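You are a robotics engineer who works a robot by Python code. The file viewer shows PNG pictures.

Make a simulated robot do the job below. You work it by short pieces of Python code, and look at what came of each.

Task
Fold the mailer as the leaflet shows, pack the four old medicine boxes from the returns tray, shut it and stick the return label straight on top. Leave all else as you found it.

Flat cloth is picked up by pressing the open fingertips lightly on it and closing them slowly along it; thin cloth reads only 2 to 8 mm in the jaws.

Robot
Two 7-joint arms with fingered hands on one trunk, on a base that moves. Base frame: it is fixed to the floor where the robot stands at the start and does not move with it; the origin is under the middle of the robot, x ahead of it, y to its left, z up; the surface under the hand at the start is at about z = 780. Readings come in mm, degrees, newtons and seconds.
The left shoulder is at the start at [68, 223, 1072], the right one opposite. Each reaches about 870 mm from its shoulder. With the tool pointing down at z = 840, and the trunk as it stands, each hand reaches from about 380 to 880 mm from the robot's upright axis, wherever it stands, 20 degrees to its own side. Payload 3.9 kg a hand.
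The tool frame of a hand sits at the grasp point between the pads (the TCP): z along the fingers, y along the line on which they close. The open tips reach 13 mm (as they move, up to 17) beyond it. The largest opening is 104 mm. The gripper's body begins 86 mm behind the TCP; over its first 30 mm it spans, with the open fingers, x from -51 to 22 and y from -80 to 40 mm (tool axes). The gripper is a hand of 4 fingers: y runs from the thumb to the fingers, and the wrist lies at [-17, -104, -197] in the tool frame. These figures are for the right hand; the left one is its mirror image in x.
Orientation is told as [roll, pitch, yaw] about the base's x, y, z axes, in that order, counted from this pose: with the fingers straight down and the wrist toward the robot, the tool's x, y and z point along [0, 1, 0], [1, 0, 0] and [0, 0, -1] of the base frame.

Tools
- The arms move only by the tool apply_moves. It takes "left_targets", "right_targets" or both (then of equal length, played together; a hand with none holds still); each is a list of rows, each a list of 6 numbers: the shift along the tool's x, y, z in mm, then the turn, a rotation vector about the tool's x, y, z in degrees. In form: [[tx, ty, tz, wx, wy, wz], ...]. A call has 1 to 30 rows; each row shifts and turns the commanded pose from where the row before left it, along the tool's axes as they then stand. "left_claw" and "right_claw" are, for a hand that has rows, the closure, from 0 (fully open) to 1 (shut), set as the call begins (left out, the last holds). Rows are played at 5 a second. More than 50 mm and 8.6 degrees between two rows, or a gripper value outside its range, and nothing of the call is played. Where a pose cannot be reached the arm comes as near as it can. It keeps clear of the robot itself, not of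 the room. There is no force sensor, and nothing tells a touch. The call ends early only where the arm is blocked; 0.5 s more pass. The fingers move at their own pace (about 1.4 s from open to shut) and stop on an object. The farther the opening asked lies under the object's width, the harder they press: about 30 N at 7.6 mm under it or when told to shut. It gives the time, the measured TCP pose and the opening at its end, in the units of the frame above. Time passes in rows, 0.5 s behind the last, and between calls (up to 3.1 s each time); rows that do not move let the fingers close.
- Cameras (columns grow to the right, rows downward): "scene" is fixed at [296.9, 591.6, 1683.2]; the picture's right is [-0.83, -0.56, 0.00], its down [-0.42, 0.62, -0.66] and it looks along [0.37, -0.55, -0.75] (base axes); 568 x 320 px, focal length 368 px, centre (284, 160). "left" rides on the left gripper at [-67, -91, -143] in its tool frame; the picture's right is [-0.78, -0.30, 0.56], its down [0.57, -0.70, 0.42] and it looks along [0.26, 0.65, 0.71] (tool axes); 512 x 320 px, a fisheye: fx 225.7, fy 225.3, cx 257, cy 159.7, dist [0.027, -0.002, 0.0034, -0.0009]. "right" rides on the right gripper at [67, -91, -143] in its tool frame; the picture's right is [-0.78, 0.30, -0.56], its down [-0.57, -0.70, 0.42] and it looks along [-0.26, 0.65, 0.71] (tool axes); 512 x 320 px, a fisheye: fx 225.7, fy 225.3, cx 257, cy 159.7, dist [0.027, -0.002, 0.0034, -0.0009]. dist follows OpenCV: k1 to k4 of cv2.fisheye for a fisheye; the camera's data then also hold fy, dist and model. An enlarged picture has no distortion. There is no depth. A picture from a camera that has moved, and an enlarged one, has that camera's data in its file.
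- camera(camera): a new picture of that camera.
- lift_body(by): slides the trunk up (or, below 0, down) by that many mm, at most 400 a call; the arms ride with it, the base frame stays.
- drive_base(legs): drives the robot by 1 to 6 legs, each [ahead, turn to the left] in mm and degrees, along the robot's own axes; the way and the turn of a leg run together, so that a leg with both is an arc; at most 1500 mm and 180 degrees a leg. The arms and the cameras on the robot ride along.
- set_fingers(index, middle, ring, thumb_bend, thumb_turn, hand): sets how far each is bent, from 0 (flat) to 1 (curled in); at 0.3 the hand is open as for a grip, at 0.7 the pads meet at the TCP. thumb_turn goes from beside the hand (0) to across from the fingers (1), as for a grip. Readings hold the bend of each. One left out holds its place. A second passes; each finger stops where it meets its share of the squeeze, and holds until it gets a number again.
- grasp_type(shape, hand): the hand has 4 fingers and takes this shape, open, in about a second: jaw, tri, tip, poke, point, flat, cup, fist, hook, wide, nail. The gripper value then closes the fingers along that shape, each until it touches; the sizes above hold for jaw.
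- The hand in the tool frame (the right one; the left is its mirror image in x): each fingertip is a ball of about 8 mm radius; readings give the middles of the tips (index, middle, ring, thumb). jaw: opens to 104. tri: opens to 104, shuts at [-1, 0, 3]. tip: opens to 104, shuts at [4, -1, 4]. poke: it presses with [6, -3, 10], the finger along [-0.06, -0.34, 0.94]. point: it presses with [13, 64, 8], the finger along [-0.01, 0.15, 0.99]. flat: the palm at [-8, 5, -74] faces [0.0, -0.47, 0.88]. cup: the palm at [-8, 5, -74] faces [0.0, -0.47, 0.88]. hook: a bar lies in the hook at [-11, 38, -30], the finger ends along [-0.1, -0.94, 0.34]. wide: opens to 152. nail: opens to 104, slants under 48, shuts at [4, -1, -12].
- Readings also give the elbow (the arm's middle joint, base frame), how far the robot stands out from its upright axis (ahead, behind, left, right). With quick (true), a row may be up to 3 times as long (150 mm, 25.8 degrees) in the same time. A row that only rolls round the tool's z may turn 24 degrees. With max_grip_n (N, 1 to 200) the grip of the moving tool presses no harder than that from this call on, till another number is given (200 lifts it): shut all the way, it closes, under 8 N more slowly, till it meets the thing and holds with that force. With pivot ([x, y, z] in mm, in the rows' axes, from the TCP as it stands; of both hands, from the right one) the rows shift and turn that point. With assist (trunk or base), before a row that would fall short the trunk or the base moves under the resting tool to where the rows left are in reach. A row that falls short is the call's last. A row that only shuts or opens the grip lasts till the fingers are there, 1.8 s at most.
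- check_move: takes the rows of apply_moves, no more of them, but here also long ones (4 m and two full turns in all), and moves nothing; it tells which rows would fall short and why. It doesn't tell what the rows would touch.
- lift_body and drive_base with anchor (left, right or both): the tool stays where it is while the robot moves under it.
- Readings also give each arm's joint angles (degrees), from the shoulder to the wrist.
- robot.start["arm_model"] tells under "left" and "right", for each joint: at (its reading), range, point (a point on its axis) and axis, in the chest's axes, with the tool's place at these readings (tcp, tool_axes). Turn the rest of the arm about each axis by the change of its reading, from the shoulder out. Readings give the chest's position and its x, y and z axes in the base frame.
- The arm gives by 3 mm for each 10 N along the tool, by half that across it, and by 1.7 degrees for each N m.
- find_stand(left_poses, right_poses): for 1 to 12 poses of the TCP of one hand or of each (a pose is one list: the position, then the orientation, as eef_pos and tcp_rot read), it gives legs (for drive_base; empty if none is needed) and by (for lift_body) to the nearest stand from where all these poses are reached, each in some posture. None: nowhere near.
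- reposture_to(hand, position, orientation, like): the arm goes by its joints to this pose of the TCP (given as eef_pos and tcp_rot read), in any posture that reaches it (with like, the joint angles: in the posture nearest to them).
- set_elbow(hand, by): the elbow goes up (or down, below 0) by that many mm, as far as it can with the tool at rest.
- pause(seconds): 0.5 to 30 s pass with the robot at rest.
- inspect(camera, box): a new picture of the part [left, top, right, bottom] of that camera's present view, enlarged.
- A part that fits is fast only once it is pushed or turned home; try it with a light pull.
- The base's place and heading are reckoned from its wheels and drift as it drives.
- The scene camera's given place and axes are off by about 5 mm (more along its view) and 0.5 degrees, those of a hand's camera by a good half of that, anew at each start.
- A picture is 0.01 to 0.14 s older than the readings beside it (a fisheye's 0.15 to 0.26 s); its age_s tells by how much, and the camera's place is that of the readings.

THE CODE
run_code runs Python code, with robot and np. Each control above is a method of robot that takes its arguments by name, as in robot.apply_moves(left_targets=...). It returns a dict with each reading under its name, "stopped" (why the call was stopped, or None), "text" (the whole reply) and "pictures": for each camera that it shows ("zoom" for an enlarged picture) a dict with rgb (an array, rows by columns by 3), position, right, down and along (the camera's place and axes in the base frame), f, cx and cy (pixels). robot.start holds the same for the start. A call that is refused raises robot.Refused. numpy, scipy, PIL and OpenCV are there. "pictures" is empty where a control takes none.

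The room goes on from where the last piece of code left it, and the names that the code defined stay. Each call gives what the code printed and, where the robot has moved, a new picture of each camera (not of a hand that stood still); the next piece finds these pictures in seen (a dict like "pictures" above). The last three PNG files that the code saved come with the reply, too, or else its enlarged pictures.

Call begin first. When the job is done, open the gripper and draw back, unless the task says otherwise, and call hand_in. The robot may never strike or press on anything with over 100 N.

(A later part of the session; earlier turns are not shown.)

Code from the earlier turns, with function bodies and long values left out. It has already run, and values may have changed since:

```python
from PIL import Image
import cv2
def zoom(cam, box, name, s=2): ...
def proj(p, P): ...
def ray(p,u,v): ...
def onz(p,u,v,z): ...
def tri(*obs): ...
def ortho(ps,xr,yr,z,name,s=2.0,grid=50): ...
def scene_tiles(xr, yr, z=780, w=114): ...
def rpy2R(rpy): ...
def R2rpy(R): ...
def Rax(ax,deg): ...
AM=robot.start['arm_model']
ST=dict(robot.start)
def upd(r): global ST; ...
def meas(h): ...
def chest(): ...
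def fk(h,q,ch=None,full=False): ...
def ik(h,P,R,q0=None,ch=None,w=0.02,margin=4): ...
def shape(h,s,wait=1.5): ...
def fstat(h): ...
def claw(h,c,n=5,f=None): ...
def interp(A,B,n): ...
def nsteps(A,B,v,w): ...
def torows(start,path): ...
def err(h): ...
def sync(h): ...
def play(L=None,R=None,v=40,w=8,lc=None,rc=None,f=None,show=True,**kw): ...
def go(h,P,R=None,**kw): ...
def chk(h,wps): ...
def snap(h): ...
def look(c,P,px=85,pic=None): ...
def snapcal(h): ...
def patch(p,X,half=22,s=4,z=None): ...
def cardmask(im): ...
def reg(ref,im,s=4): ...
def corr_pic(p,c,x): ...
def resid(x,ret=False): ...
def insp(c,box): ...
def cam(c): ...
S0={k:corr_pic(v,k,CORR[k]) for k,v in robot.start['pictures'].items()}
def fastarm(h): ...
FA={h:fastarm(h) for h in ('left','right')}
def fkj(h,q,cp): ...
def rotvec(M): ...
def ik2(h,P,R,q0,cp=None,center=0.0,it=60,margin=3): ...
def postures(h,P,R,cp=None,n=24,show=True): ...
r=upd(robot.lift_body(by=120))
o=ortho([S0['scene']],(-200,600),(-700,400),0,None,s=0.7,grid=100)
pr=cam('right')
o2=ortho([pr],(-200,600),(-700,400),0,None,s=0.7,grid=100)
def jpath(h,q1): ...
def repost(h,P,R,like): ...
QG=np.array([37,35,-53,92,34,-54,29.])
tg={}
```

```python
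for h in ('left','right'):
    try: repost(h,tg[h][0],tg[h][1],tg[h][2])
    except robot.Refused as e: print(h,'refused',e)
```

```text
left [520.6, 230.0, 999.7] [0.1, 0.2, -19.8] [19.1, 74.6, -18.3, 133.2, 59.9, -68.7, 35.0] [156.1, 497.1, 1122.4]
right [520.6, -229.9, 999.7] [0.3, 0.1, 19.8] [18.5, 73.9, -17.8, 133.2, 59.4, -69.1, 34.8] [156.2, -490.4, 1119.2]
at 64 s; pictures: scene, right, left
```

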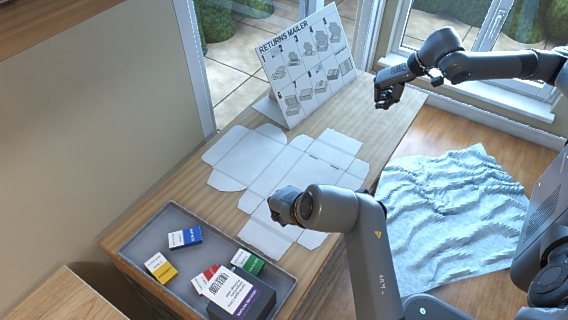

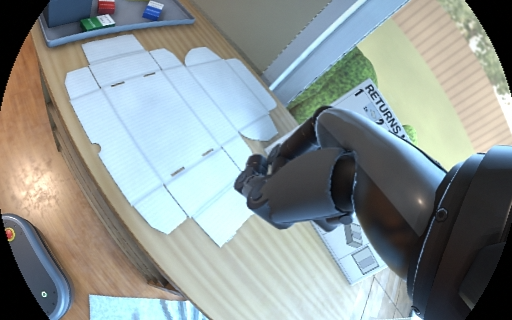

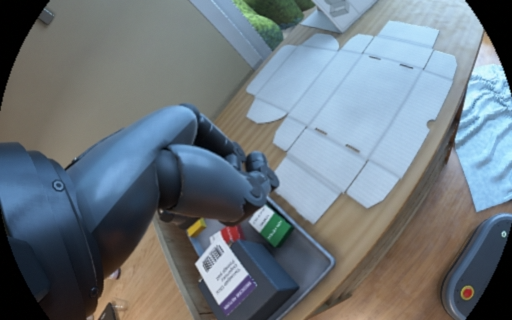

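```python
def plane_view(ps,O,ex,ey,ar,br,s,grid=20,name=None):
    """picture of the plane O+a*ex+b*ey ; a to the right, b downward"""
    if isinstance(ps,dict): ps=[ps]
    A,B=np.meshgrid(np.arange(ar[0],ar[1],1/s),np.arange(br[0],br[1],1/s)); P=O+A[...,None]*ex+B[...,None]*ey
    out=np.zeros(A.shape+(3,),np.uint8)
    for p in ps:
        uv=np.nan_to_num(proj(p,P),nan=-10).astype(np.float32); im=cv2.remap(p['rgb'],uv[...,0],uv[...,1],cv2.INTER_CUBIC); h,w=p['rgb'].shape[:2]
        m=(uv[...,0]>1)&(uv[...,0]<w-2)&(uv[...,1]>1)&(uv[...,1]<h-2); out[m]=im[m]
    if grid:
        for a in range(int(np.ceil(ar[0]/grid))*grid,int(ar[1])+1,grid):
            cv2.putText(out,str(a),(int((a-ar[0])*s)+2,12),0,0.38,(255,0,0),1)
            for b in range(int(np.ceil(br[0]/grid))*grid,int(br[1])+1,grid): cv2.drawMarker(out,(int((a-ar[0])*s),int((b-br[0])*s)),(255,0,0),0,5,1)
        for b in range(int(np.ceil(br[0]/grid))*grid,int(br[1])+1,grid): cv2.putText(out,str(b),(2,int((b-br[0])*s)-2),0,0.38,(255,0,0),1)
    if name: Image.fromarray(out).save(name)
    return out
def gam(im,g=0.6): return (255*(im/255.)**g).astype(np.uint8)
def fingers(h,i=None,m=None,r=None,tb=None,tt=None,wait=1.0):
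    kw={k:float(v) for k,v in zip(('index','middle','ring','thumb_bend','thumb_turn'),(i,m,r,tb,tt)) if v is not None}
    upd(robot.set_fingers(hand=h,**kw))
    if wait: upd(robot.pause(seconds=wait))
print(chk('right',[([580,-40,960],rpy2R([33,0,32]))]))
go('right',[580,-40,960],[33,0,32]); upd(robot.pause(seconds=0.5))
def side(px=200,s=2.4,ar=(-140,130),br=(-230,30)):
    p,R=meas('right'); z=look('left',p+R@[10,-5,-90],px=px)
    return gam(plane_view(z,p+R[:,0]*10,R[:,1],R[:,2],ar,br,s))
shape('right','jaw'); fstat('right'); a=side()
shape('right','flat'); fstat('right'); b=side()
Image.fromarray(np.hstack([a,b])).save('a.png')
shape('right','nail'); claw('right',0.6); fstat('right')
p,R=meas('right'); z=look('left',p+R@[10,0,-20],px=85)
Image.fromarray(gam(plane_view(z,p+R[:,0]*7,R[:,1],R[:,2],(-65,65),(-70,15),10,grid=10))).save('b.png')
```

```text
every row is in reach
right fingertips at the last pose, as now bent (base frame): [[587.0, -62.0, 1010.0], [594.0, -77.0, 1001.0], [601.0, -95.0, 995.0], [588.0, -25.0, 986.0]]
right at [578.3 -40.7 961.3] [32.7 -0.1 32.2] err [-1.7 -0.7  1.3] [-0.2 -0.2  0.2] q [ 38.  43. -33. 105.  76. -63.  25.]
right w 95.7 bend [0.32, 0.3, 0.3, 0.35, 0.98] tips [[12.0, 55.9, 3.4], [-10.6, 60.3, 3.7], [-34.4, 60.5, -0.2], [0.0, -60.2, 1.6]]
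right w 0.0 bend [0.0, 0.0, 0.0, 0.7, 0.01] tips [[17.9, 95.8, -23.6], [-11.2, 105.7, -18.5], [-38.7, 97.5, -23.6], [41.8, 56.5, -45.5]]
right w 41.6 bend [0.64, 0.93, 0.95, 0.43, 1.0] tips [[10.4, 27.6, -12.3], [-10.3, -2.3, -45.8], [-29.5, -6.4, -53.9], [1.4, -28.0, -12.8]]
at 78 s; pictures: scene, right, a.png, b.png
```

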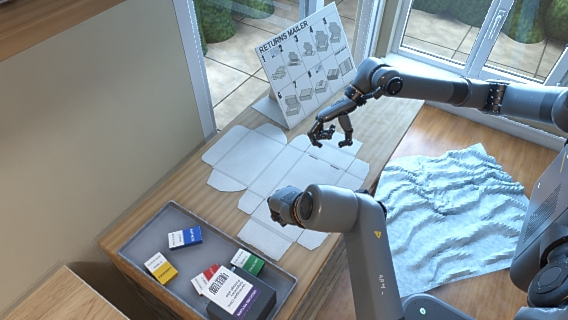

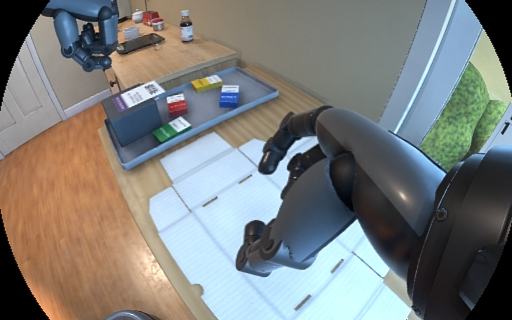

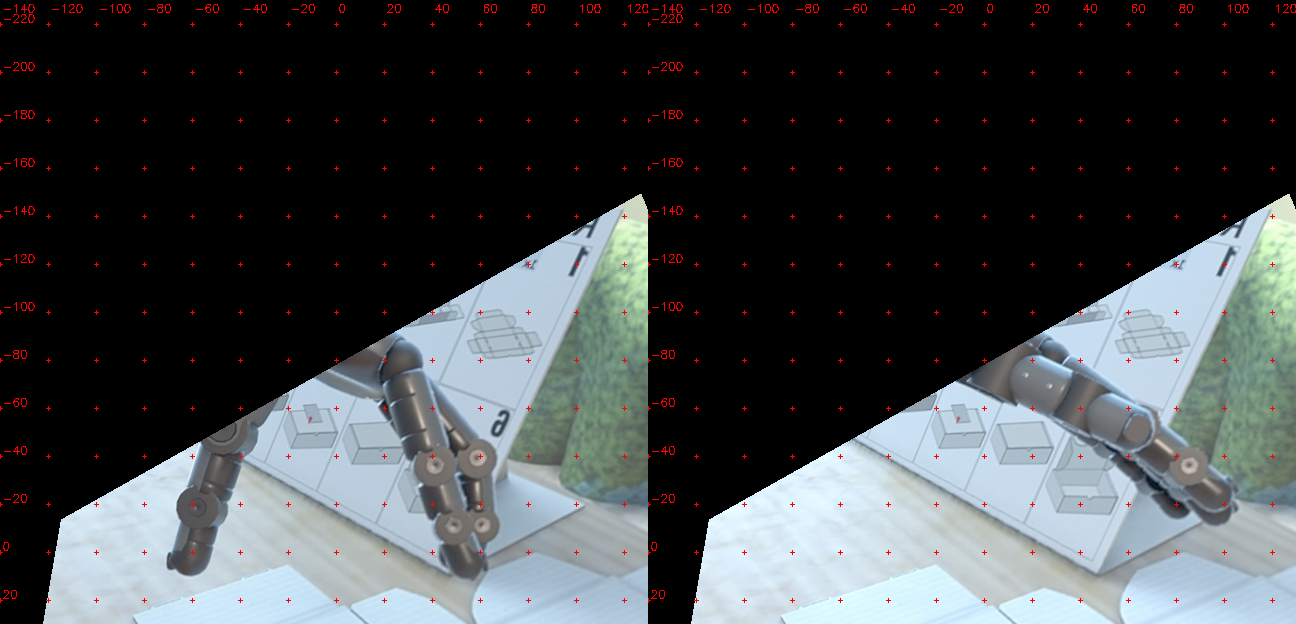

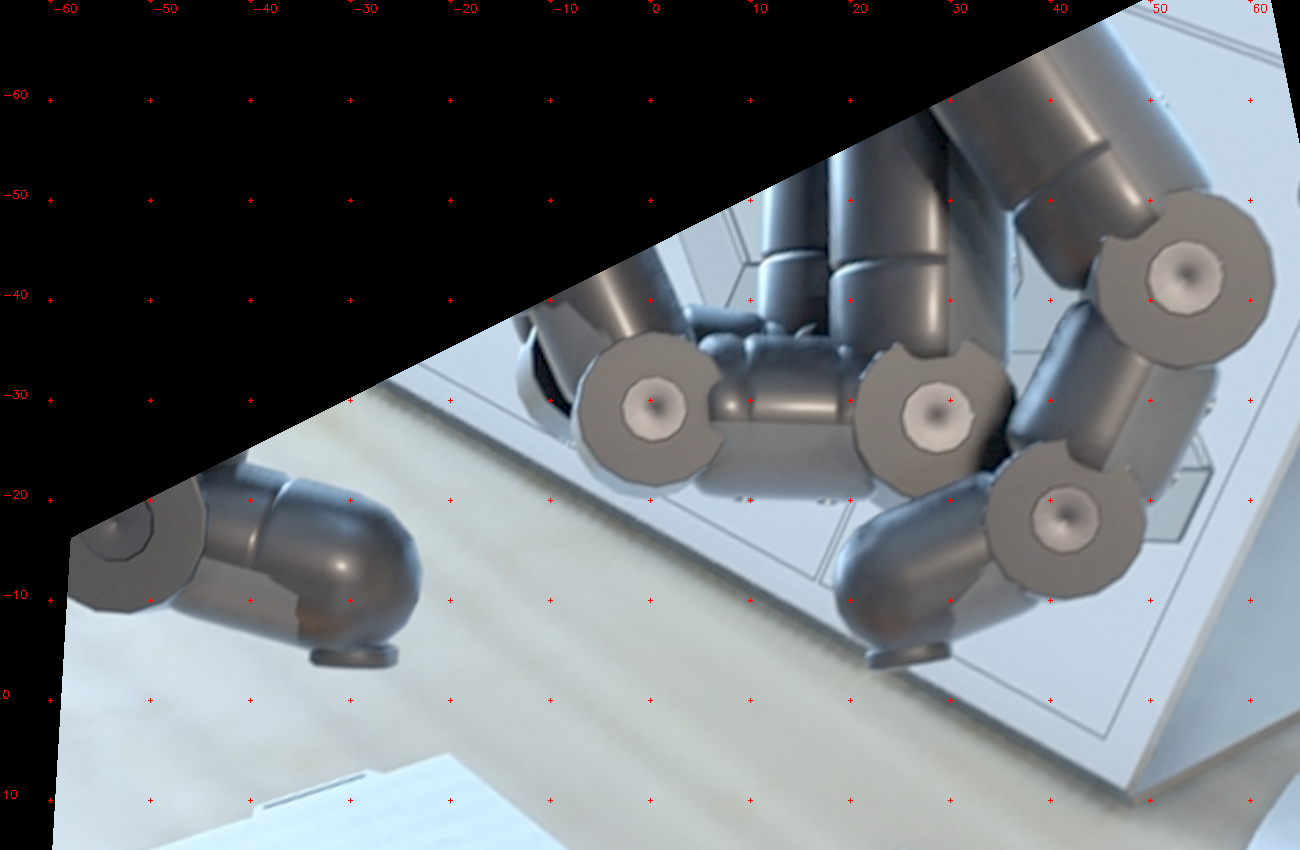

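```python
go('left',[470,260,1040],[-10,-5,-50]); upd(robot.pause(seconds=0.5))
shape('right','jaw')
p,R=meas('right'); lc=cam('left')['position']; d=lc-p; print(R.T@d/np.linalg.norm(d), np.linalg.norm(d))
def side(px=190,s=2.0,ar=(-110,125),br=(-150,25)):
    p,R=meas('right'); z=look('left',p+R@[10,0,-70],px=px)
    return gam(plane_view(z,p+R[:,0]*10,R[:,1],R[:,2],ar,br,s))
p,R=meas('right'); z=look('left',p+R@[0,-50,-120],px=260)
Image.fromarray(gam(plane_view(z,p+R[:,0]*0,R[:,1],R[:,2],(-250,100),(-300,30),2.6))).save('b.png')
ims=[]; FT=[]
for b,tb in [(0,0),(0.15,0.15),(0.3,0.3),(0.5,0.5),(0.7,0.62),(0.8,0.5),(0.9,0.5),(1.0,0.4),(0,1.0)]:
    if tb==1.0: fingers('right',0,0,0,0.4,1.0,wait=2)
    fingers('right',b,b,b,tb,1.0,wait=2); print(b,tb,end=' '); fstat('right'); FT.append((b,tb,ST['right_fingertips'])); ims.append(side())
Image.fromarray(np.vstack([np.hstack(ims[i:i+3]) for i in (0,3,6)])).save('a.png')
```

```text
left at [ 469.3  260.2 1040.2] [ -9.9  -5.7 -50.3] err [-0.7  0.2  0.2] [-0.5 -0.5 -0.3] q [  4.  74.  11. 126. 104. -71. -12.]
[1.  0.  0.1] 467.44655278757773
0 0 right w 157.2 bend [0.0, 0.0, 0.0, 0.08, 0.95] tips [[17.0, 94.6, -23.9], [-11.3, 106.2, -18.8], [-38.5, 97.5, -24.3], [1.7, -75.3, -6.0]]
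0.15 0.15 right w 136.4 bend [0.14, 0.15, 0.15, 0.21, 0.96] tips [[14.7, 78.5, -7.8], [-11.1, 84.3, -4.1], [-37.3, 79.9, -9.3], [1.6, -72.4, -3.8]]
0.3 0.3 right w 104.9 bend [0.3, 0.3, 0.3, 0.28, 0.98] tips [[12.5, 59.1, 3.3], [-10.9, 60.5, 3.9], [-35.1, 59.7, 0.7], [-0.3, -59.8, 1.0]]
0.5 0.5 right w 53.9 bend [0.5, 0.5, 0.5, 0.52, 1.0] tips [[10.2, 33.9, 4.1], [-11.0, 34.4, 4.3], [-31.4, 34.2, 0.0], [-0.2, -34.4, 3.2]]
0.7 0.62 right w 13.0 bend [0.7, 0.69, 0.7, 0.63, 1.0] tips [[7.1, 8.0, 4.4], [-10.1, 8.2, 4.0], [-29.6, 7.6, 0.2], [-0.6, -18.9, 2.4]]
0.8 0.5 right w 14.8 bend [0.8, 0.8, 0.8, 0.6, 1.0] tips [[6.1, -10.9, -14.1], [-10.8, -7.8, -16.0], [-29.5, -11.4, -19.1], [-0.1, -33.6, 2.9]]
0.9 0.5 right w 30.4 bend [0.9, 0.9, 0.9, 0.41, 1.0] tips [[6.3, -15.4, -37.2], [-11.1, -14.2, -37.5], [-28.9, -15.6, -42.7], [0.1, -34.6, 3.2]]
1.0 0.4 right w 58.4 bend [1.0, 1.0, 1.0, 0.37, 0.99] tips [[8.3, -5.5, -56.3], [-10.9, -6.6, -55.9], [-30.3, -9.6, -61.4], [-0.3, -49.0, 2.5]]
0 1.0 right w 55.2 bend [0.0, 0.01, 0.0, 1.0, 1.0] tips [[17.3, 94.5, -25.6], [-11.0, 104.9, -18.9], [-38.6, 97.5, -23.2], [7.9, 26.3, -16.5]]
at 114 s; pictures: scene, right, left, b.png, a.png
```

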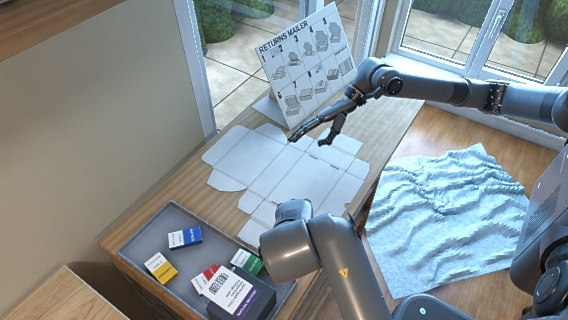

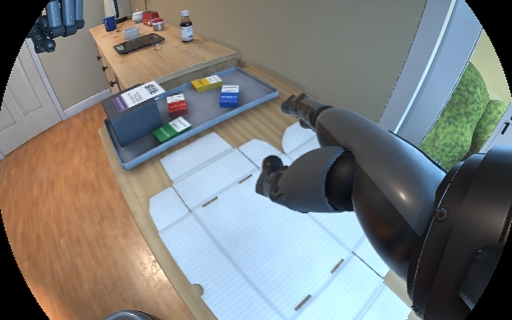

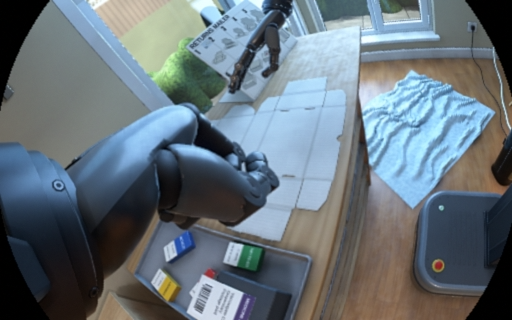

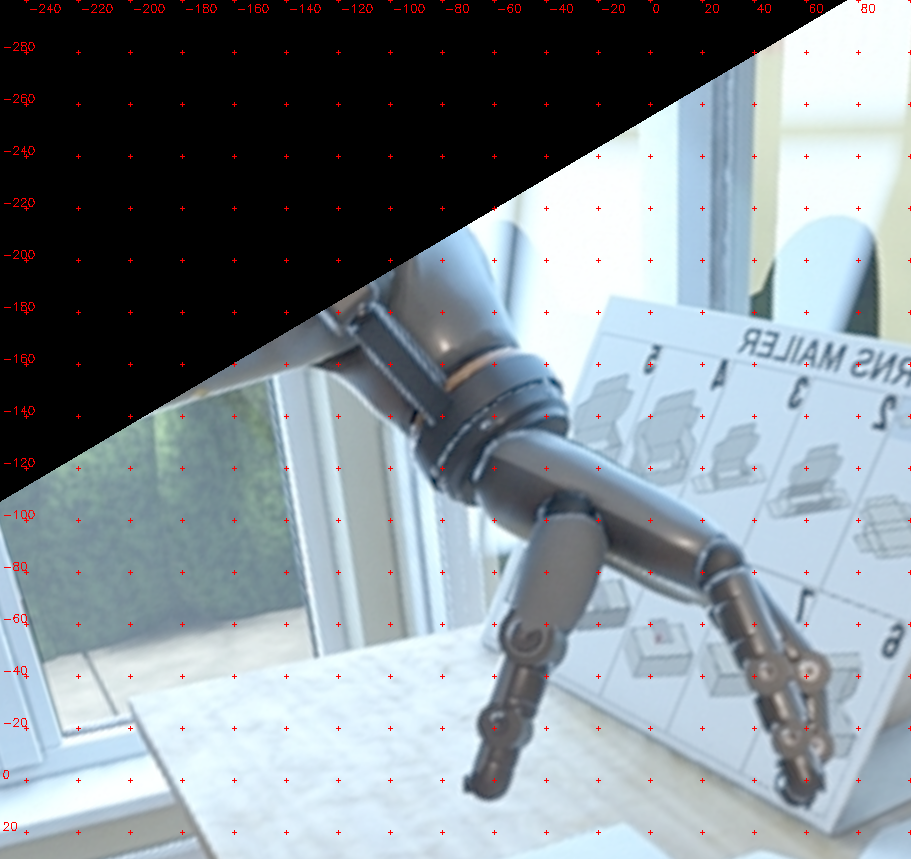

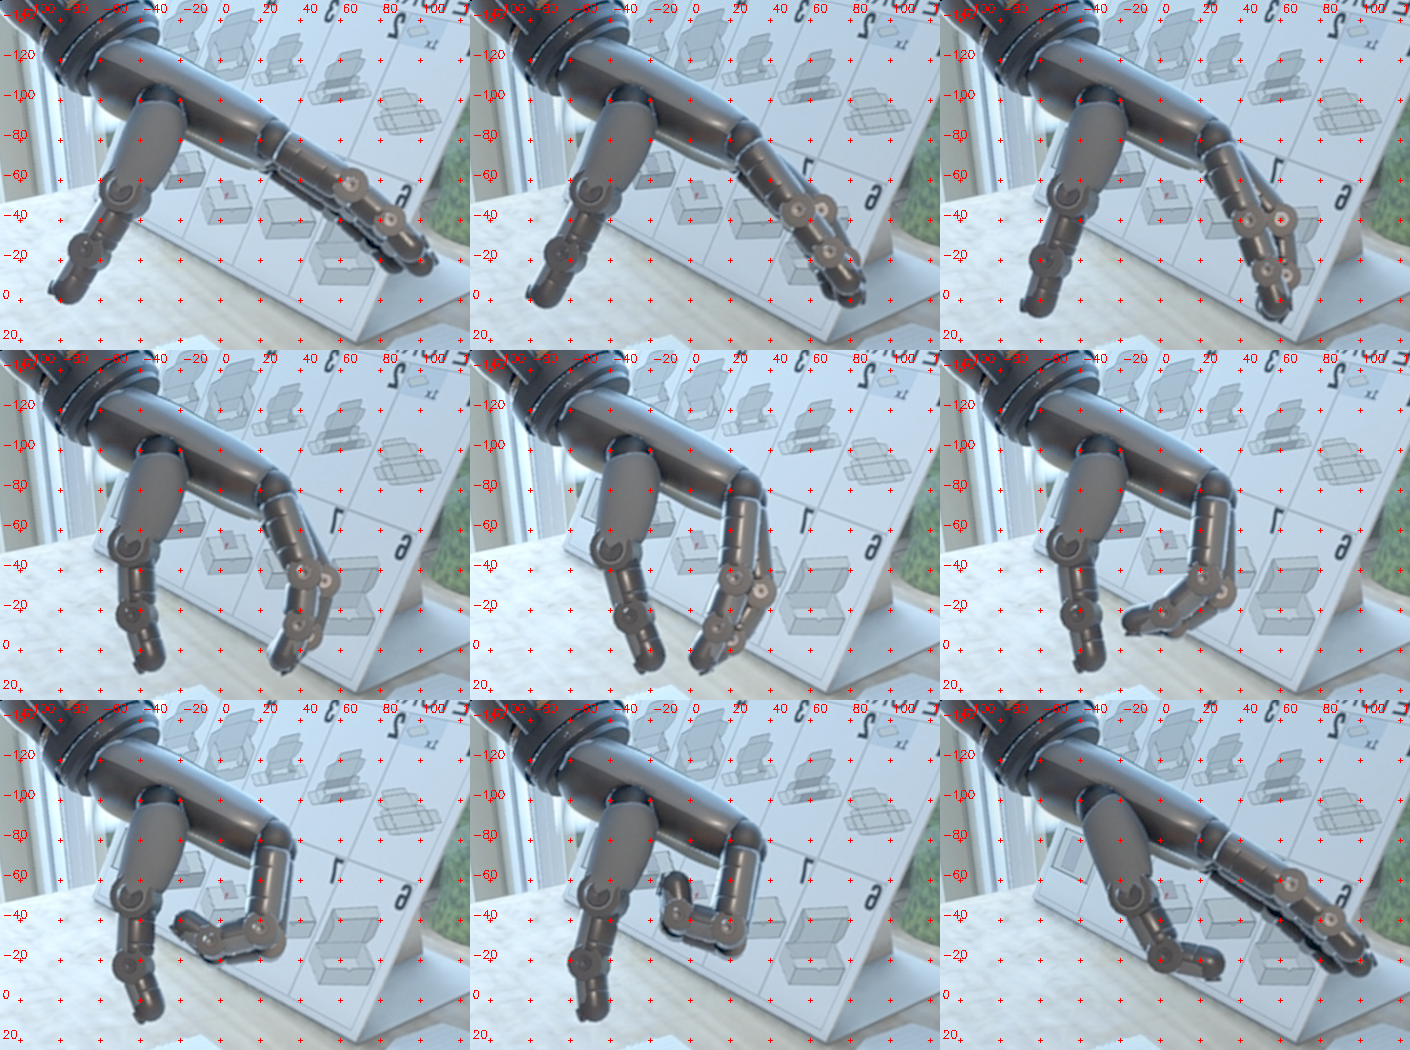

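```python
lib='''
import numpy as np, cv2
def mir(poly,s): return [(u,s*v) for u,v in poly]
PAN={}
def addp(n,par,poly,hp=None,ax=None): PAN[n]=dict(par=par,poly=np.array([(u,v,0.) for u,v in poly]),hp=None if hp is None else np.array([*hp,-1.]),ax=None if ax is None else np.array([*ax,0.]))
addp('base',None,[(-74.3,-115.5),(74.3,-115.5),(74.3,115.5),(-74.3,115.5)])
addp('F','base',[(-74.3,112.8),(-142,112.8),(-142,11),(-135,8),(-131,0),(-135,-8),(-142,-11),(-142,-112.8),(-74.3,-112.8)],(-74.3,0),(0,1))
addp('B','base',[(74.3,112.8),(142.3,112.8),(142.3,-112.8),(74.3,-112.8)],(74.3,0),(0,-1))
addp('lid','B',[(142.3,104.7),(287,104.7),(287,-104.7),(142.3,-104.7)],(142.3,0),(0,-1))
addp('T','lid',[(287,100),(332,100),(340,98),(347,91),(349,83),(349,-83),(347,-91),(340,-98),(332,-100),(287,-100)],(287,0),(0,-1))
for s,k in ((1,'L'),(-1,'R')):
    addp('FE'+k,'F',mir([(-77.3,112.8),(-77.3,178.5),(-81.3,182.5),(-124,182.5),(-136.5,158),(-140,112.8)],s),(0,s*112.8),(s,0))
    addp('BE'+k,'B',mir([(77.3,112.8),(77.3,178.5),(81.3,182.5),(124,182.5),(136.5,158),(140,112.8)],s),(0,s*112.8),(s,0))
    addp('S'+k,'base',mir([(-75.7,115.5),(-75.7,184.3),(75.7,184.3),(75.7,115.5)],s),(0,s*115.5),(s,0))
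    addp('R'+k,'S'+k,mir([(-71.5,184.3),(-71.3,190.6),(71.3,190.6),(71.5,184.3)],s),(0,s*184.3),(s,0))
    addp('I'+k,'R'+k,mir([(-71.3,190.6),(-68.3,257),(-53.5,257),(-52,260),(-26.5,260),(-25,257),(25,257),(26.5,260),(52,260),(53.5,257),(68.3,257),(71.3,190.6)],s),(0,s*190.6),(s,0))
    addp('D'+k,'lid',mir([(145.5,104.7),(147,114),(152,124),(163,137),(182,151),(206,163.6),(259.5,163.6),(280.5,104.7)],s),(0,s*104.7),(s,0))
SLOTS=[np.array([(a*39.2+du,s*109.2+dv,0) for du,dv in ((-15.2,-2.1),(15.2,-2.1),(15.2,2.1),(-15.2,2.1))]) for a in (1,-1) for s in (1,-1)]
def frames(B):
    Rb=Rax('z',B['yaw'])@Rax('y',B.get('pitch',0))@Rax('x',B.get('roll',0)); T={'base':(Rb,np.array([B['x'],B['y'],B['z']],float))}
    for n,p in PAN.items():
        if p['par'] is None: continue
        R,t=T[p['par']]; Ri=Rax(p['ax'],B.get(n,0)); T[n]=(R@Ri,R@(p['hp']-Ri@p['hp'])+t)
    return T
def bp(B,n,u,v,w=0.):
    R,t=frames(B)[n]; return R@np.array([u,v,w],float)+t
def polys(B):
    T=frames(B); return {n:PAN[n]['poly']@T[n][0].T+T[n][1] for n in PAN}
def drawpoly(im,p,P,col,s=1,closed=True):
    Q=np.vstack([P,P[:1]]) if closed else P
    pts=np.vstack([np.linspace(Q[i],Q[i+1],6) for i in range(len(Q)-1)]); uv=(proj(p,pts)+0.5)*s-0.5
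    if np.isfinite(uv).all() and np.abs(uv).max()<2e4: cv2.polylines(im,[np.round(uv*16).astype(np.int32)],False,col,1,cv2.LINE_AA,4)
def overlay(p,B=None,s=1,only=None,col=(255,0,0),g=1.0):
    im=cv2.resize(p['rgb'],None,fx=s,fy=s,interpolation=cv2.INTER_CUBIC)
    if g!=1: im=gam(im,g)
    im=np.ascontiguousarray(im)
    if B:
        for n,P in polys(B).items():
            if only is None or n in only: drawpoly(im,p,P,col,s)
        R,t=frames(B)['base']
        if only is None or 'base' in only:
            for S in SLOTS: drawpoly(im,p,S@R.T+t,col,s)
    return im
_B=[0,.15,.3,.5,.7,.8,.9,1]
_IDX=np.array([[65,-58,85,-41,95,-24,17],[53,-46,69,-25,78.5,-8,14.7],[45,-41,53,-15,59,3.3,12.3],[37,-39,34.5,-13,34,4,10],[22,-36,13,-11,8,4.4,7],[22,-36,2,-18,-11,-14,6],[22,-36,-2,-28,-15,-37,6.3],[22,-36,-2,-42,-5.5,-56,8]])
_MID=np.array([[70,-54,92,-36,106,-19,-11],[65,-45,77,-20,84,-4,-11],[62,-41,63,-13,60.4,4,-11],[52,-35,43,-9,34,4,-11],[35,-30,21,-6,8,4,-11],[31,-29,6,-13,-8,-16,-11],[30,-29,1,-26,-14,-37,-11],[29,-29,0,-40,-7,-56,-11]])
_RNG=np.array([[65,-56,85,-39,97.5,-24,-38.5],[57,-46,71,-24,80,-9,-37],[52,-42,58,-16,60,0.5,-35],[44,-38,39,-14,34,0.2,-31.5],[28,-34,17,-11,8,0.4,-29.5],[26,-34,2,-19,-11,-19,-29.5],[25,-34,-1,-31,-15.6,-43,-29],[25,-34,-2,-45,-10,-61,-30]])
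_TB=[0,.15,.3,.5,.62,.7,.8,.9,1]
_THB=np.array([[-50,-53,-66,-25,-75,-6,1.7],[-49,-53,-64,-24,-72,-3.8,1.6],[-47,-53,-57,-20,-60,1,0],[-45,-51,-42,-17,-34.4,3.2,0],[-39,-50,-29,-17,-19,2.4,0],[-35,-50,-20,-17,-9,3,0],[-29,-50,-13,-18,4,-1,3],[-22,-51,-5,-20,16,-8,5],[-16,-52,2,-22,26,-16.5,8]])
def _row(T,Bs,b): return np.array([np.interp(b,Bs,T[:,j]) for j in range(7)])
def chain(pts,rs,step=7):
    out=[]
    for a,b,ra,rb in zip(pts[:-1],pts[1:],rs[:-1],rs[1:]):
        a=np.array(a,float); b=np.array(b,float); n=max(1,int(np.ceil(np.linalg.norm(b-a)/step)))
        for t in np.arange(n)/n: out.append([*(a+(b-a)*t),ra+(rb-ra)*t])
    out.append([*pts[-1],rs[-1]]); return np.array(out)
def handmodel(h,cfg):
    """cfg=(i,m,r,thumb) ; thumb a bend (turn 1) or 'flat' or 'nail'. dict of sphere arrays in the tool frame"""
    M={}
    for n,T,b,x0,mcp in (('index',_IDX,cfg[0],12,(25,-81)),('middle',_MID,cfg[1],-11,(27,-81)),('ring',_RNG,cfg[2],-34,(24,-81))):
        r=_row(T,_B,b); x=r[6]
        M[n]=chain([(x0,*mcp),(x0+(x-x0)*.5,*r[0:2]),(x0+(x-x0)*.8,*r[2:4]),(x,*r[4:6])],[11,10,9,8])
    t=cfg[3]
    if isinstance(t,str):
        pts={'flat':[(22,-32,-100),(36,8,-75),(40,37,-58),(41,57,-47)],'nail':[(8,-32,-100),(3,-48,-52),(1,-51,-17.5),(1,-29,-12.6)]}[t]
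    else:
        r=_row(_THB,_TB,t); pts=[(8,-32,-100),(4,*r[0:2]),(r[6]*.7+1,*r[2:4]),(r[6],*r[4:6])]
    M['thumb']=np.vstack([chain([pts[0],(np.array(pts[0])+pts[1])/2,pts[1]],[13,16,13]),chain(pts[1:],[13,11,8.5])[1:]])
    M['palm']=np.vstack([chain([(x*.7-5,-55,-118),(x,-20,-101),(x,17,-84)],[19,15,13],10) for x in (8,-6,-21,-37)])
    M['wrist']=chain([(-17,-62,-138),(-17,-80,-165),(-17,-104,-197)],[36,38,48],15)
    M['cam']=np.array([[69,-97,-150,23],[35,-85,-145,14]],float)
    if h=='left':
        for k in M: M[k]=M[k]*[-1,1,1,1]
    return M
def tip(h,cfg,n): return handmodel(h,cfg)[n][-1,:3]
def place(M,P,R): return {k:np.c_[S[:,:3]@R.T+P,S[:,3]] for k,S in M.items()}
def pdist(X,poly):
    """distance of points (panel frame) to a flat polygon of thickness 2 under z=0"""
    A=poly[:,:2]; Bq=np.roll(A,-1,0); d=Bq-A; x=X[:,None,:2]-A
    t=np.clip((x*d).sum(-1)/(d*d).sum(-1),0,1); de=np.linalg.norm(x-t[...,None]*d,axis=-1).min(1)
    y=X[:,None,1]; cr=((A[:,1]>y)!=(Bq[:,1]>y))&(X[:,None,0]<d[:,0]*(y-A[:,1])/np.where(d[:,1]==0,1e-9,d[:,1])+A[:,0])
    de[cr.sum(1)%2==1]=0
    return np.hypot(de,np.maximum(np.abs(X[:,2]+1)-1,0))
def clear(H,B,obs=True):
    out={}; T=frames(B) if B else {}
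    ks=list(H); S=np.vstack([H[k] for k in ks]); lab=np.concatenate([[i]*len(H[k]) for i,k in enumerate(ks)])
    def add(n,d):
        for i,k in enumerate(ks): out[(k,n)]=d[lab==i].min()
    for n,(R,t) in T.items(): add(n,pdist((S[:,:3]-t)@R,PAN[n]['poly'])-S[:,3])
    if obs:
        for n,(c,hs,Ro) in OBST.items():
            q=np.abs((S[:,:3]-c)@Ro)-hs; add(n,np.linalg.norm(np.maximum(q,0),axis=1)+np.minimum(q.max(1),0)-S[:,3])
    return out
def hh(H1,H2):
    a=np.vstack(list(H1.values())); b=np.vstack(list(H2.values()))
    return (np.linalg.norm(a[:,None,:3]-b[None,:,:3],axis=-1)-a[:,None,3]-b[None,:,3]).min()
def drawhand(im,p,H,s=1,col=(255,255,0)):
    for S in H.values():
        for x in S:
            uv=proj(p,x[:3]); u2=proj(p,x[:3]+x[3]*np.asarray(p['right']))
            if np.isfinite(uv).all() and np.abs(uv).max()<5000: cv2.circle(im,tuple(int(a) for a in uv*s),int(np.linalg.norm(u2-uv)*s),col,1,cv2.LINE_AA)
    return im
'''
open('lib.py','w').write(lib); exec(lib)
OBST={'table':(np.array([735,-80,382.]),np.array([273,550,400.]),np.eye(3)),
      'tray':(np.array([712,350,792.]),np.array([228,106,10.]),np.eye(3)),
      'disp':(np.array([565,365,830.]),np.array([62,62,50.]),np.eye(3)),
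      'leaflet':(np.array([880,-420,930.]),np.array([100,225,150.]),Rax('z',-7))}
BX=dict(x=631.7,y=-23.0,z=784.1,yaw=0.5)
z=insp('scene',[190,60,420,270]); im=overlay(z,BX,2.4)
drawhand(im,z,place(handmodel('right',(0,0,0,1.0)),*meas('right')),2.4)
Image.fromarray(im).save('a.png')
ims=[]
for tb in (0.8,0.87,0.93):
    fingers('right',0,0,0,tb,1.0,wait=1); print(tb,end=' '); fstat('right'); ims.append(side(px=85,s=5,ar=(-50,45),br=(-60,20)))
shape('right','nail'); claw('right',0.55); fstat('right'); ims.append(side(px=85,s=5,ar=(-70,25),br=(-60,20)))
fingers('right',i=1.0,wait=1); fstat('right'); ims.append(side(px=85,s=5,ar=(-70,25),br=(-60,20)))
fingers('right',0.77,1,1,0.7,0.0,wait=2); fstat('right'); ims.append(side(px=85,s=5,ar=(-50,45),br=(-60,20)))
Image.fromarray(np.vstack([np.hstack(ims[:3]),np.hstack(ims[3:])])).save('b.png')
```

```text
0.8 right w 73.4 bend [0.0, 0.01, 0.0, 0.89, 1.0] tips [[17.3, 94.5, -25.6], [-11.0, 104.9, -18.9], [-38.6, 97.5, -23.2], [4.2, 8.5, -8.2]]
0.87 right w 65.9 bend [0.0, 0.01, 0.0, 0.97, 1.0] tips [[17.3, 94.5, -25.6], [-11.0, 104.9, -18.9], [-38.6, 97.5, -23.2], [6.1, 16.1, -12.1]]
0.93 right w 60.5 bend [0.0, 0.01, 0.0, 1.0, 1.0] tips [[17.3, 94.5, -25.6], [-11.0, 104.9, -18.9], [-38.6, 97.5, -23.2], [6.2, 21.2, -15.9]]
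right w 46.1 bend [0.62, 0.93, 0.95, 0.4, 1.0] tips [[8.9, 29.3, -12.4], [-10.6, -3.2, -46.2], [-30.6, -6.8, -54.1], [1.0, -32.3, -12.6]]
right w 30.5 bend [0.97, 0.93, 0.95, 0.4, 1.0] tips [[7.2, -10.0, -51.6], [-10.6, -3.2, -46.2], [-30.6, -6.8, -54.1], [-0.2, -32.2, -12.5]]
right w 83.8 bend [0.77, 1.0, 1.0, 0.75, 0.0] tips [[5.4, -6.9, -7.3], [-11.1, -5.8, -55.8], [-29.6, -10.9, -61.7], [87.3, 18.6, -58.8]]
at 130 s; pictures: scene, right, a.png, b.png
```

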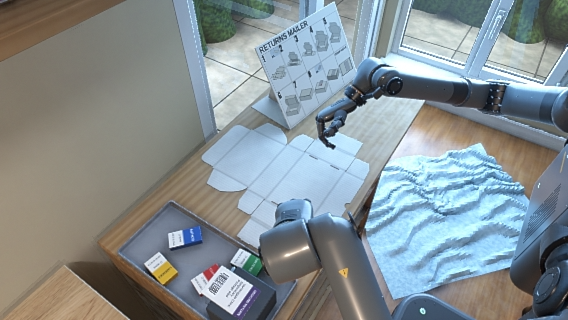

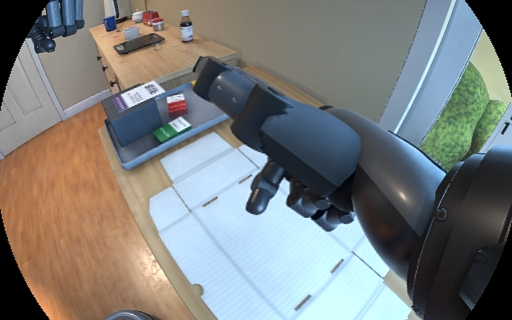

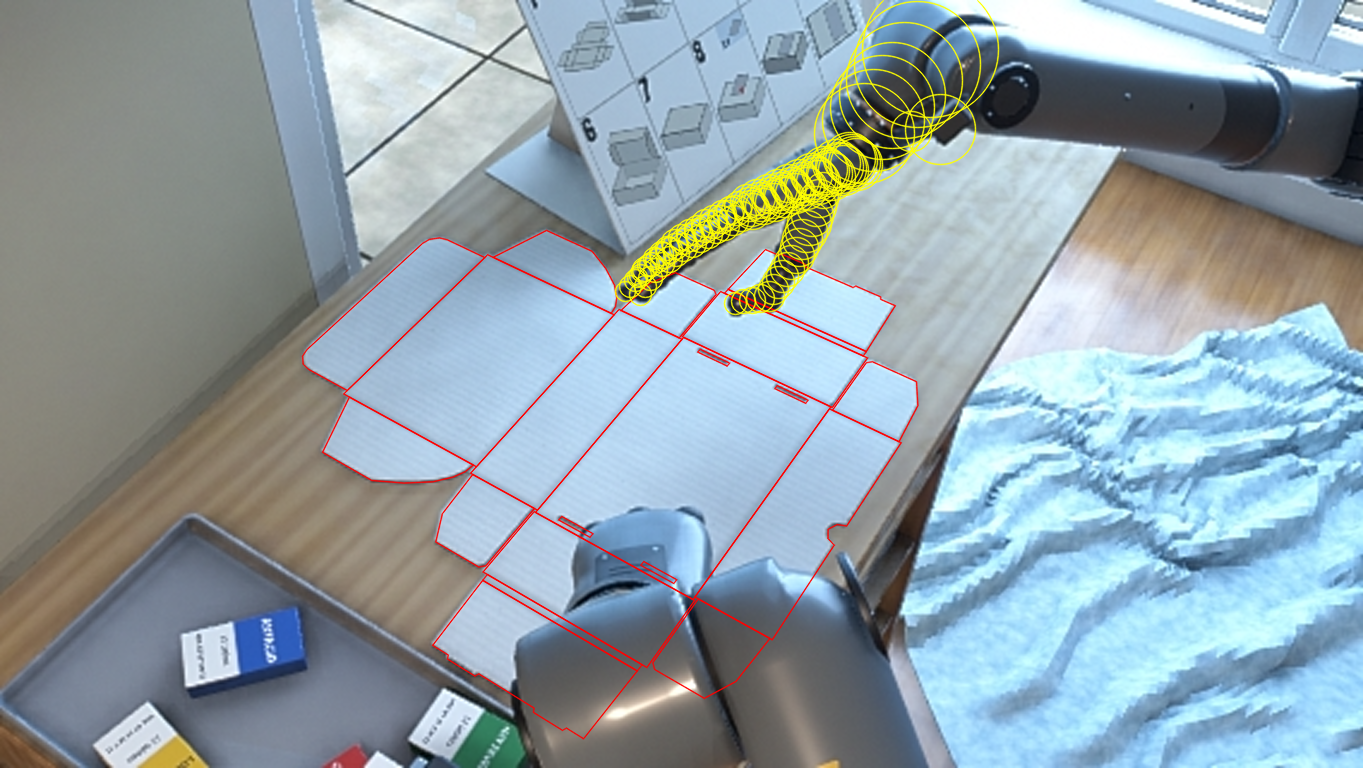

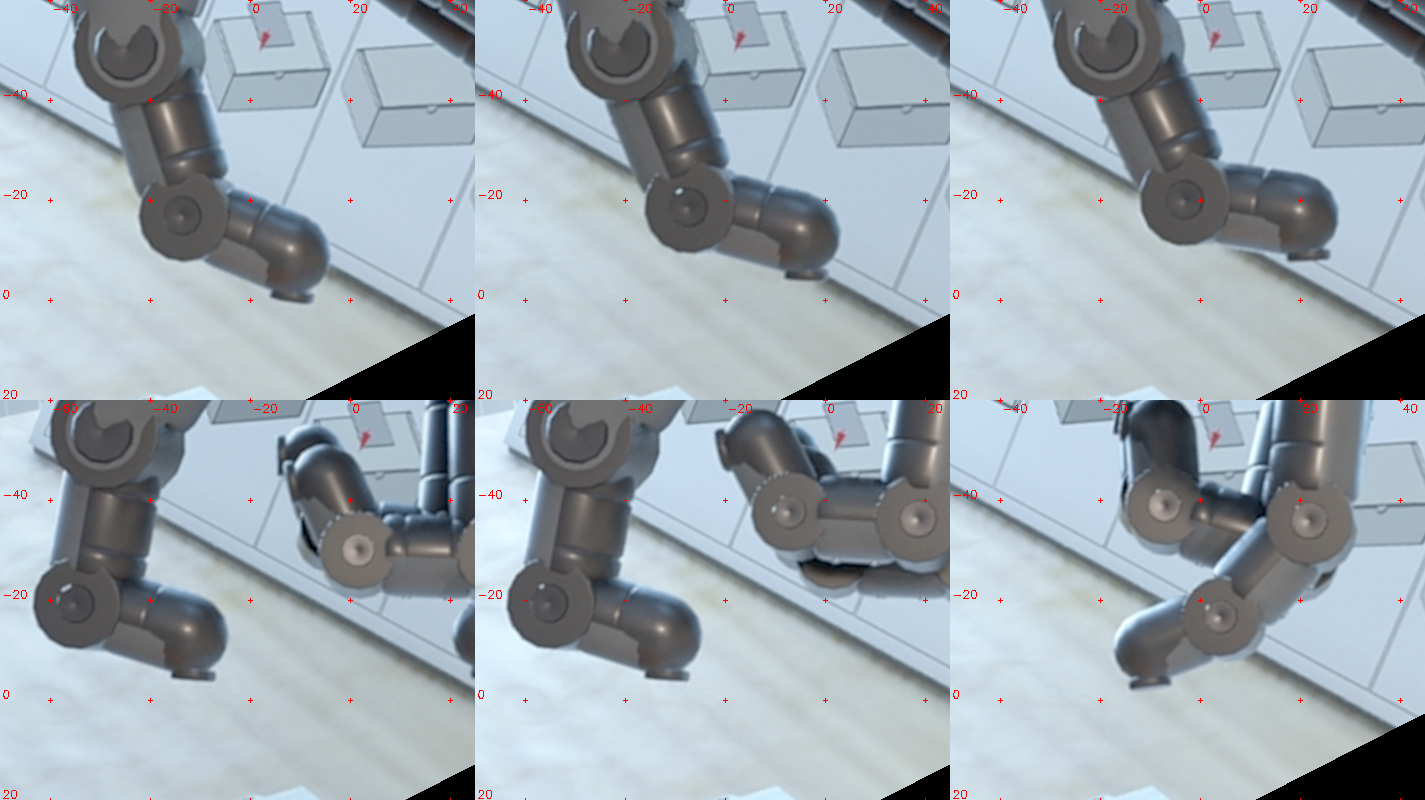

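```python
_THB[6]=[-28,-50,-13,-17,8.5,-8.2,4]; _THB[7]=[-22,-51,-5,-19,18.5,-14,6]
FI={'index':0,'middle':1,'ring':2,'thumb':3}
def tips(h):
    p,R=meas(h); return np.array(ST[h+'_fingertips'])@R.T+p
CFG={'left':(1,1,1,1.0),'right':(0.3,0.3,0.3,'flat')}
go('left',[450,380,1020],[-10,0,-55])
shape('right','flat',2); fingers('right',0.3,0.3,0.3,wait=1); fstat('right')
R=rpy2R([-2,0,0]); 
def at(h,n,X,R,cfg=None):
    t=np.array(ST[h+'_fingertips'][FI[n]],float) if cfg is None else tip(h,cfg,n)
    return np.array(X,float)-R@t, R
P,R=at('right','middle',[655,-23,784.1+8+30],R)
print(np.array(ST['right_fingertips'])@R.T+P)
sync('right'); play(R=[(P+[0,0,60],R),(P,R)])
upd(robot.pause(seconds=0.5)); sync('right'); play(R=[(P-[0,0,24],R)],v=10)
for k in range(3): upd(robot.pause(seconds=0.5)); print(meas('right')[0],tips('right')[:3,2])
```

```text
left at [ 448.6  379.6 1021.1] [-10.   -0.2 -55.2] err [-1.4 -0.4  1.1] [-0.2 -0.1 -0.2] q [ -3.  74.  20. 111. 110. -86. -32.]
right w 44.4 bend [0.33, 0.3, 0.3, 0.34, 0.0] tips [[12.3, 53.5, 4.6], [-11.5, 58.8, 3.7], [-35.7, 59.4, -0.2], [42.1, 55.8, -46.7]]
[[649.7   0.8 820.4]
 [655.  -23.  822.1]
 [655.6 -47.  826.8]
 [652.   32.3 870.6]]
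right at [594.4  -9.9 823. ] [-2.1  0.   0. ] err [-1.8  1.5 -2.4] [-0.1  0.   0. ] q [ 44.  28. -64.  95.  16. -77.  72.]
right at [597.2 -11.9 802.3] [-2.1  0.1  0. ] err [ 1.  -0.5  0.9] [-0.1  0.1  0. ] q [ 43.  27. -65.  92.  14. -74.  72.]
[597.3 -11.7 802.4] [797.9 799.1 803.9]
[597.2 -11.7 802.4] [797.9 799.1 803.9]
[597.2 -11.7 802.4] [797.9 799.1 803.9]
at 143 s; pictures: scene, right, left
```

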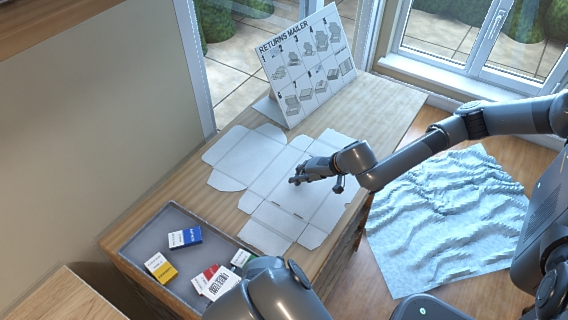

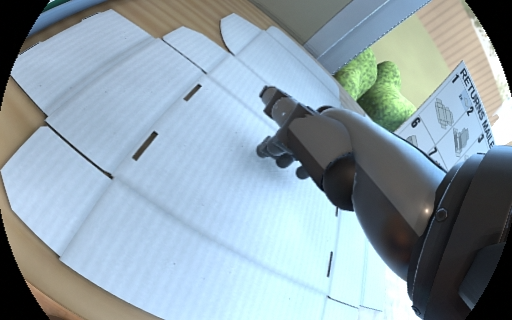

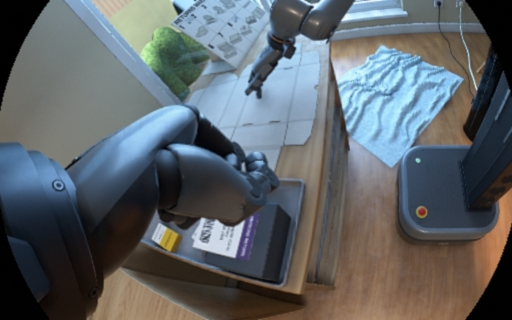

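```python
R=rpy2R([3,0,0]); X=np.array([655,-23,784.1+8+5])
tmid=np.array([-11,60,4.])
for k in range(10):
    play(R=[(X-[0,0,k]-R@tmid,R)],show=False)
    print('cmd tip z %.1f'%(X[2]-k),'tcp err',err('right')[0],'rot',err('right')[1],'tips z',tips('right')[:3,2],'x',tips('right')[:3,0],ST['right_bend'])
```

```text
cmd tip z 797.1 tcp err [ 1.5 -0.6  1.9] rot [ 0.4 -0.2  0.2] tips z [800.4 799.4 801.9] x [651.8 655.4 656. ] [0.32, 0.3, 0.3, 0.35, 0.0]
cmd tip z 796.1 tcp err [0.1 0.6 1.8] rot [ 0.3 -0.1  0.1] tips z [798.7 798.2 800.7] x [650.8 653.9 654.6] [0.32, 0.3, 0.3, 0.35, 0.0]
cmd tip z 795.1 tcp err [-0.1  0.5  2.8] rot [ 0.4 -0.1  0.1] tips z [798.7 798.2 800.7] x [650.6 653.7 654.4] [0.32, 0.3, 0.3, 0.35, 0.0]
cmd tip z 794.1 tcp err [-0.1 -0.7  2.2] rot [ 0.4 -0.1  0.1] tips z [797.1 796.6 799.1] x [650.6 653.7 654.4] [0.32, 0.3, 0.3, 0.35, 0.0]
cmd tip z 793.1 tcp err [-0.1 -0.7  3.2] rot [ 0.4 -0.1  0.1] tips z [797.1 796.6 799.1] x [650.6 653.7 654.4] [0.32, 0.3, 0.3, 0.35, 0.0]
cmd tip z 792.1 tcp err [-0.2  0.3  2.2] rot [ 0.3 -0.1  0.1] tips z [795.1 794.6 797.1] x [650.5 653.6 654.3] [0.32, 0.3, 0.3, 0.35, 0.0]
cmd tip z 791.1 tcp err [ 0.6 -1.2  2.1] rot [ 0.4 -0.1  0.1] tips z [795.1 793.5 796. ] x [652.5 654.4 655.1] [0.32, 0.3, 0.3, 0.35, 0.0]
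cmd tip z 790.1 tcp err [ 0.5 -1.1  3.1] rot [ 0.4 -0.1  0.1] tips z [795.1 793.5 796. ] x [652.4 654.3 655. ] [0.32, 0.3, 0.3, 0.35, 0.0]
cmd tip z 789.1 tcp err [-1.4 -1.2  2.9] rot [ 0.4 -0.2  0.1] tips z [794.2 792.4 794.9] x [651.2 652.4 653.1] [0.31, 0.3, 0.3, 0.35, 0.0]
cmd tip z 788.1 tcp err [-1.6 -1.4  3.6] rot [ 0.2 -0.3  0.2] tips z [794.  791.8 794.8] x [651.  653.3 652.9] [0.31, 0.3, 0.3, 0.35, 0.0]
at 148 s; pictures: scene, right
```

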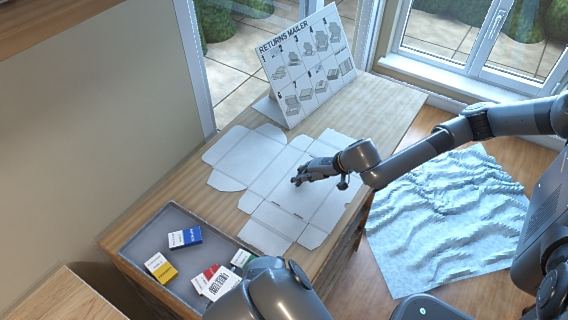

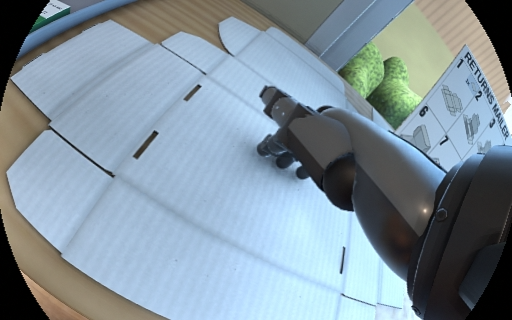

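```python
for k in range(10,15):
    play(R=[(X-[0,0,k]-R@tmid,R)],show=False)
    print('cmd tip z %.1f'%(X[2]-k),'tcp err',err('right')[0],'rot',err('right')[1],'tips z',tips('right')[:3,2],'x',tips('right')[:3,0],ST['right_bend'])
z=look('right',tips('right')[1],px=85); Image.fromarray(gam(z['rgb'])).save('a.png')
```

```text
cmd tip z 787.1 tcp err [-0.8  0.1  2.2] rot [ 0.2 -0.3  0.2] tips z [791.6 790.6 792.4] x [651.8 655.7 653.7] [0.31, 0.29, 0.3, 0.35, 0.0]
cmd tip z 786.1 tcp err [ 1.  -0.5  5.7] rot [ 0.2 -1.   0.2] tips z [794.8 792.5 795.6] x [653.6 655.2 655.5] [0.31, 0.31, 0.3, 0.35, 0.0]
cmd tip z 785.1 tcp err [ 1.  -1.3  4.7] rot [ 0.2 -0.8  0. ] tips z [792.6 791.3 793.4] x [653.6 656.  655.4] [0.31, 0.3, 0.3, 0.35, 0.0]
cmd tip z 784.1 tcp err [ 1.5 -1.3  5.3] rot [ 0.2 -1.   0.1] tips z [792.4 791.2 793.2] x [654.1 656.6 656. ] [0.31, 0.3, 0.3, 0.35, 0.0]
cmd tip z 783.1 tcp err [ 2.1 -0.8  9.2] rot [ 0.1 -1.3  0.1] tips z [795.6 792.8 796.5] x [654.7 656.3 656.6] [0.31, 0.3, 0.3, 0.35, 0.0]
at 152 s; pictures: scene, a.png
```

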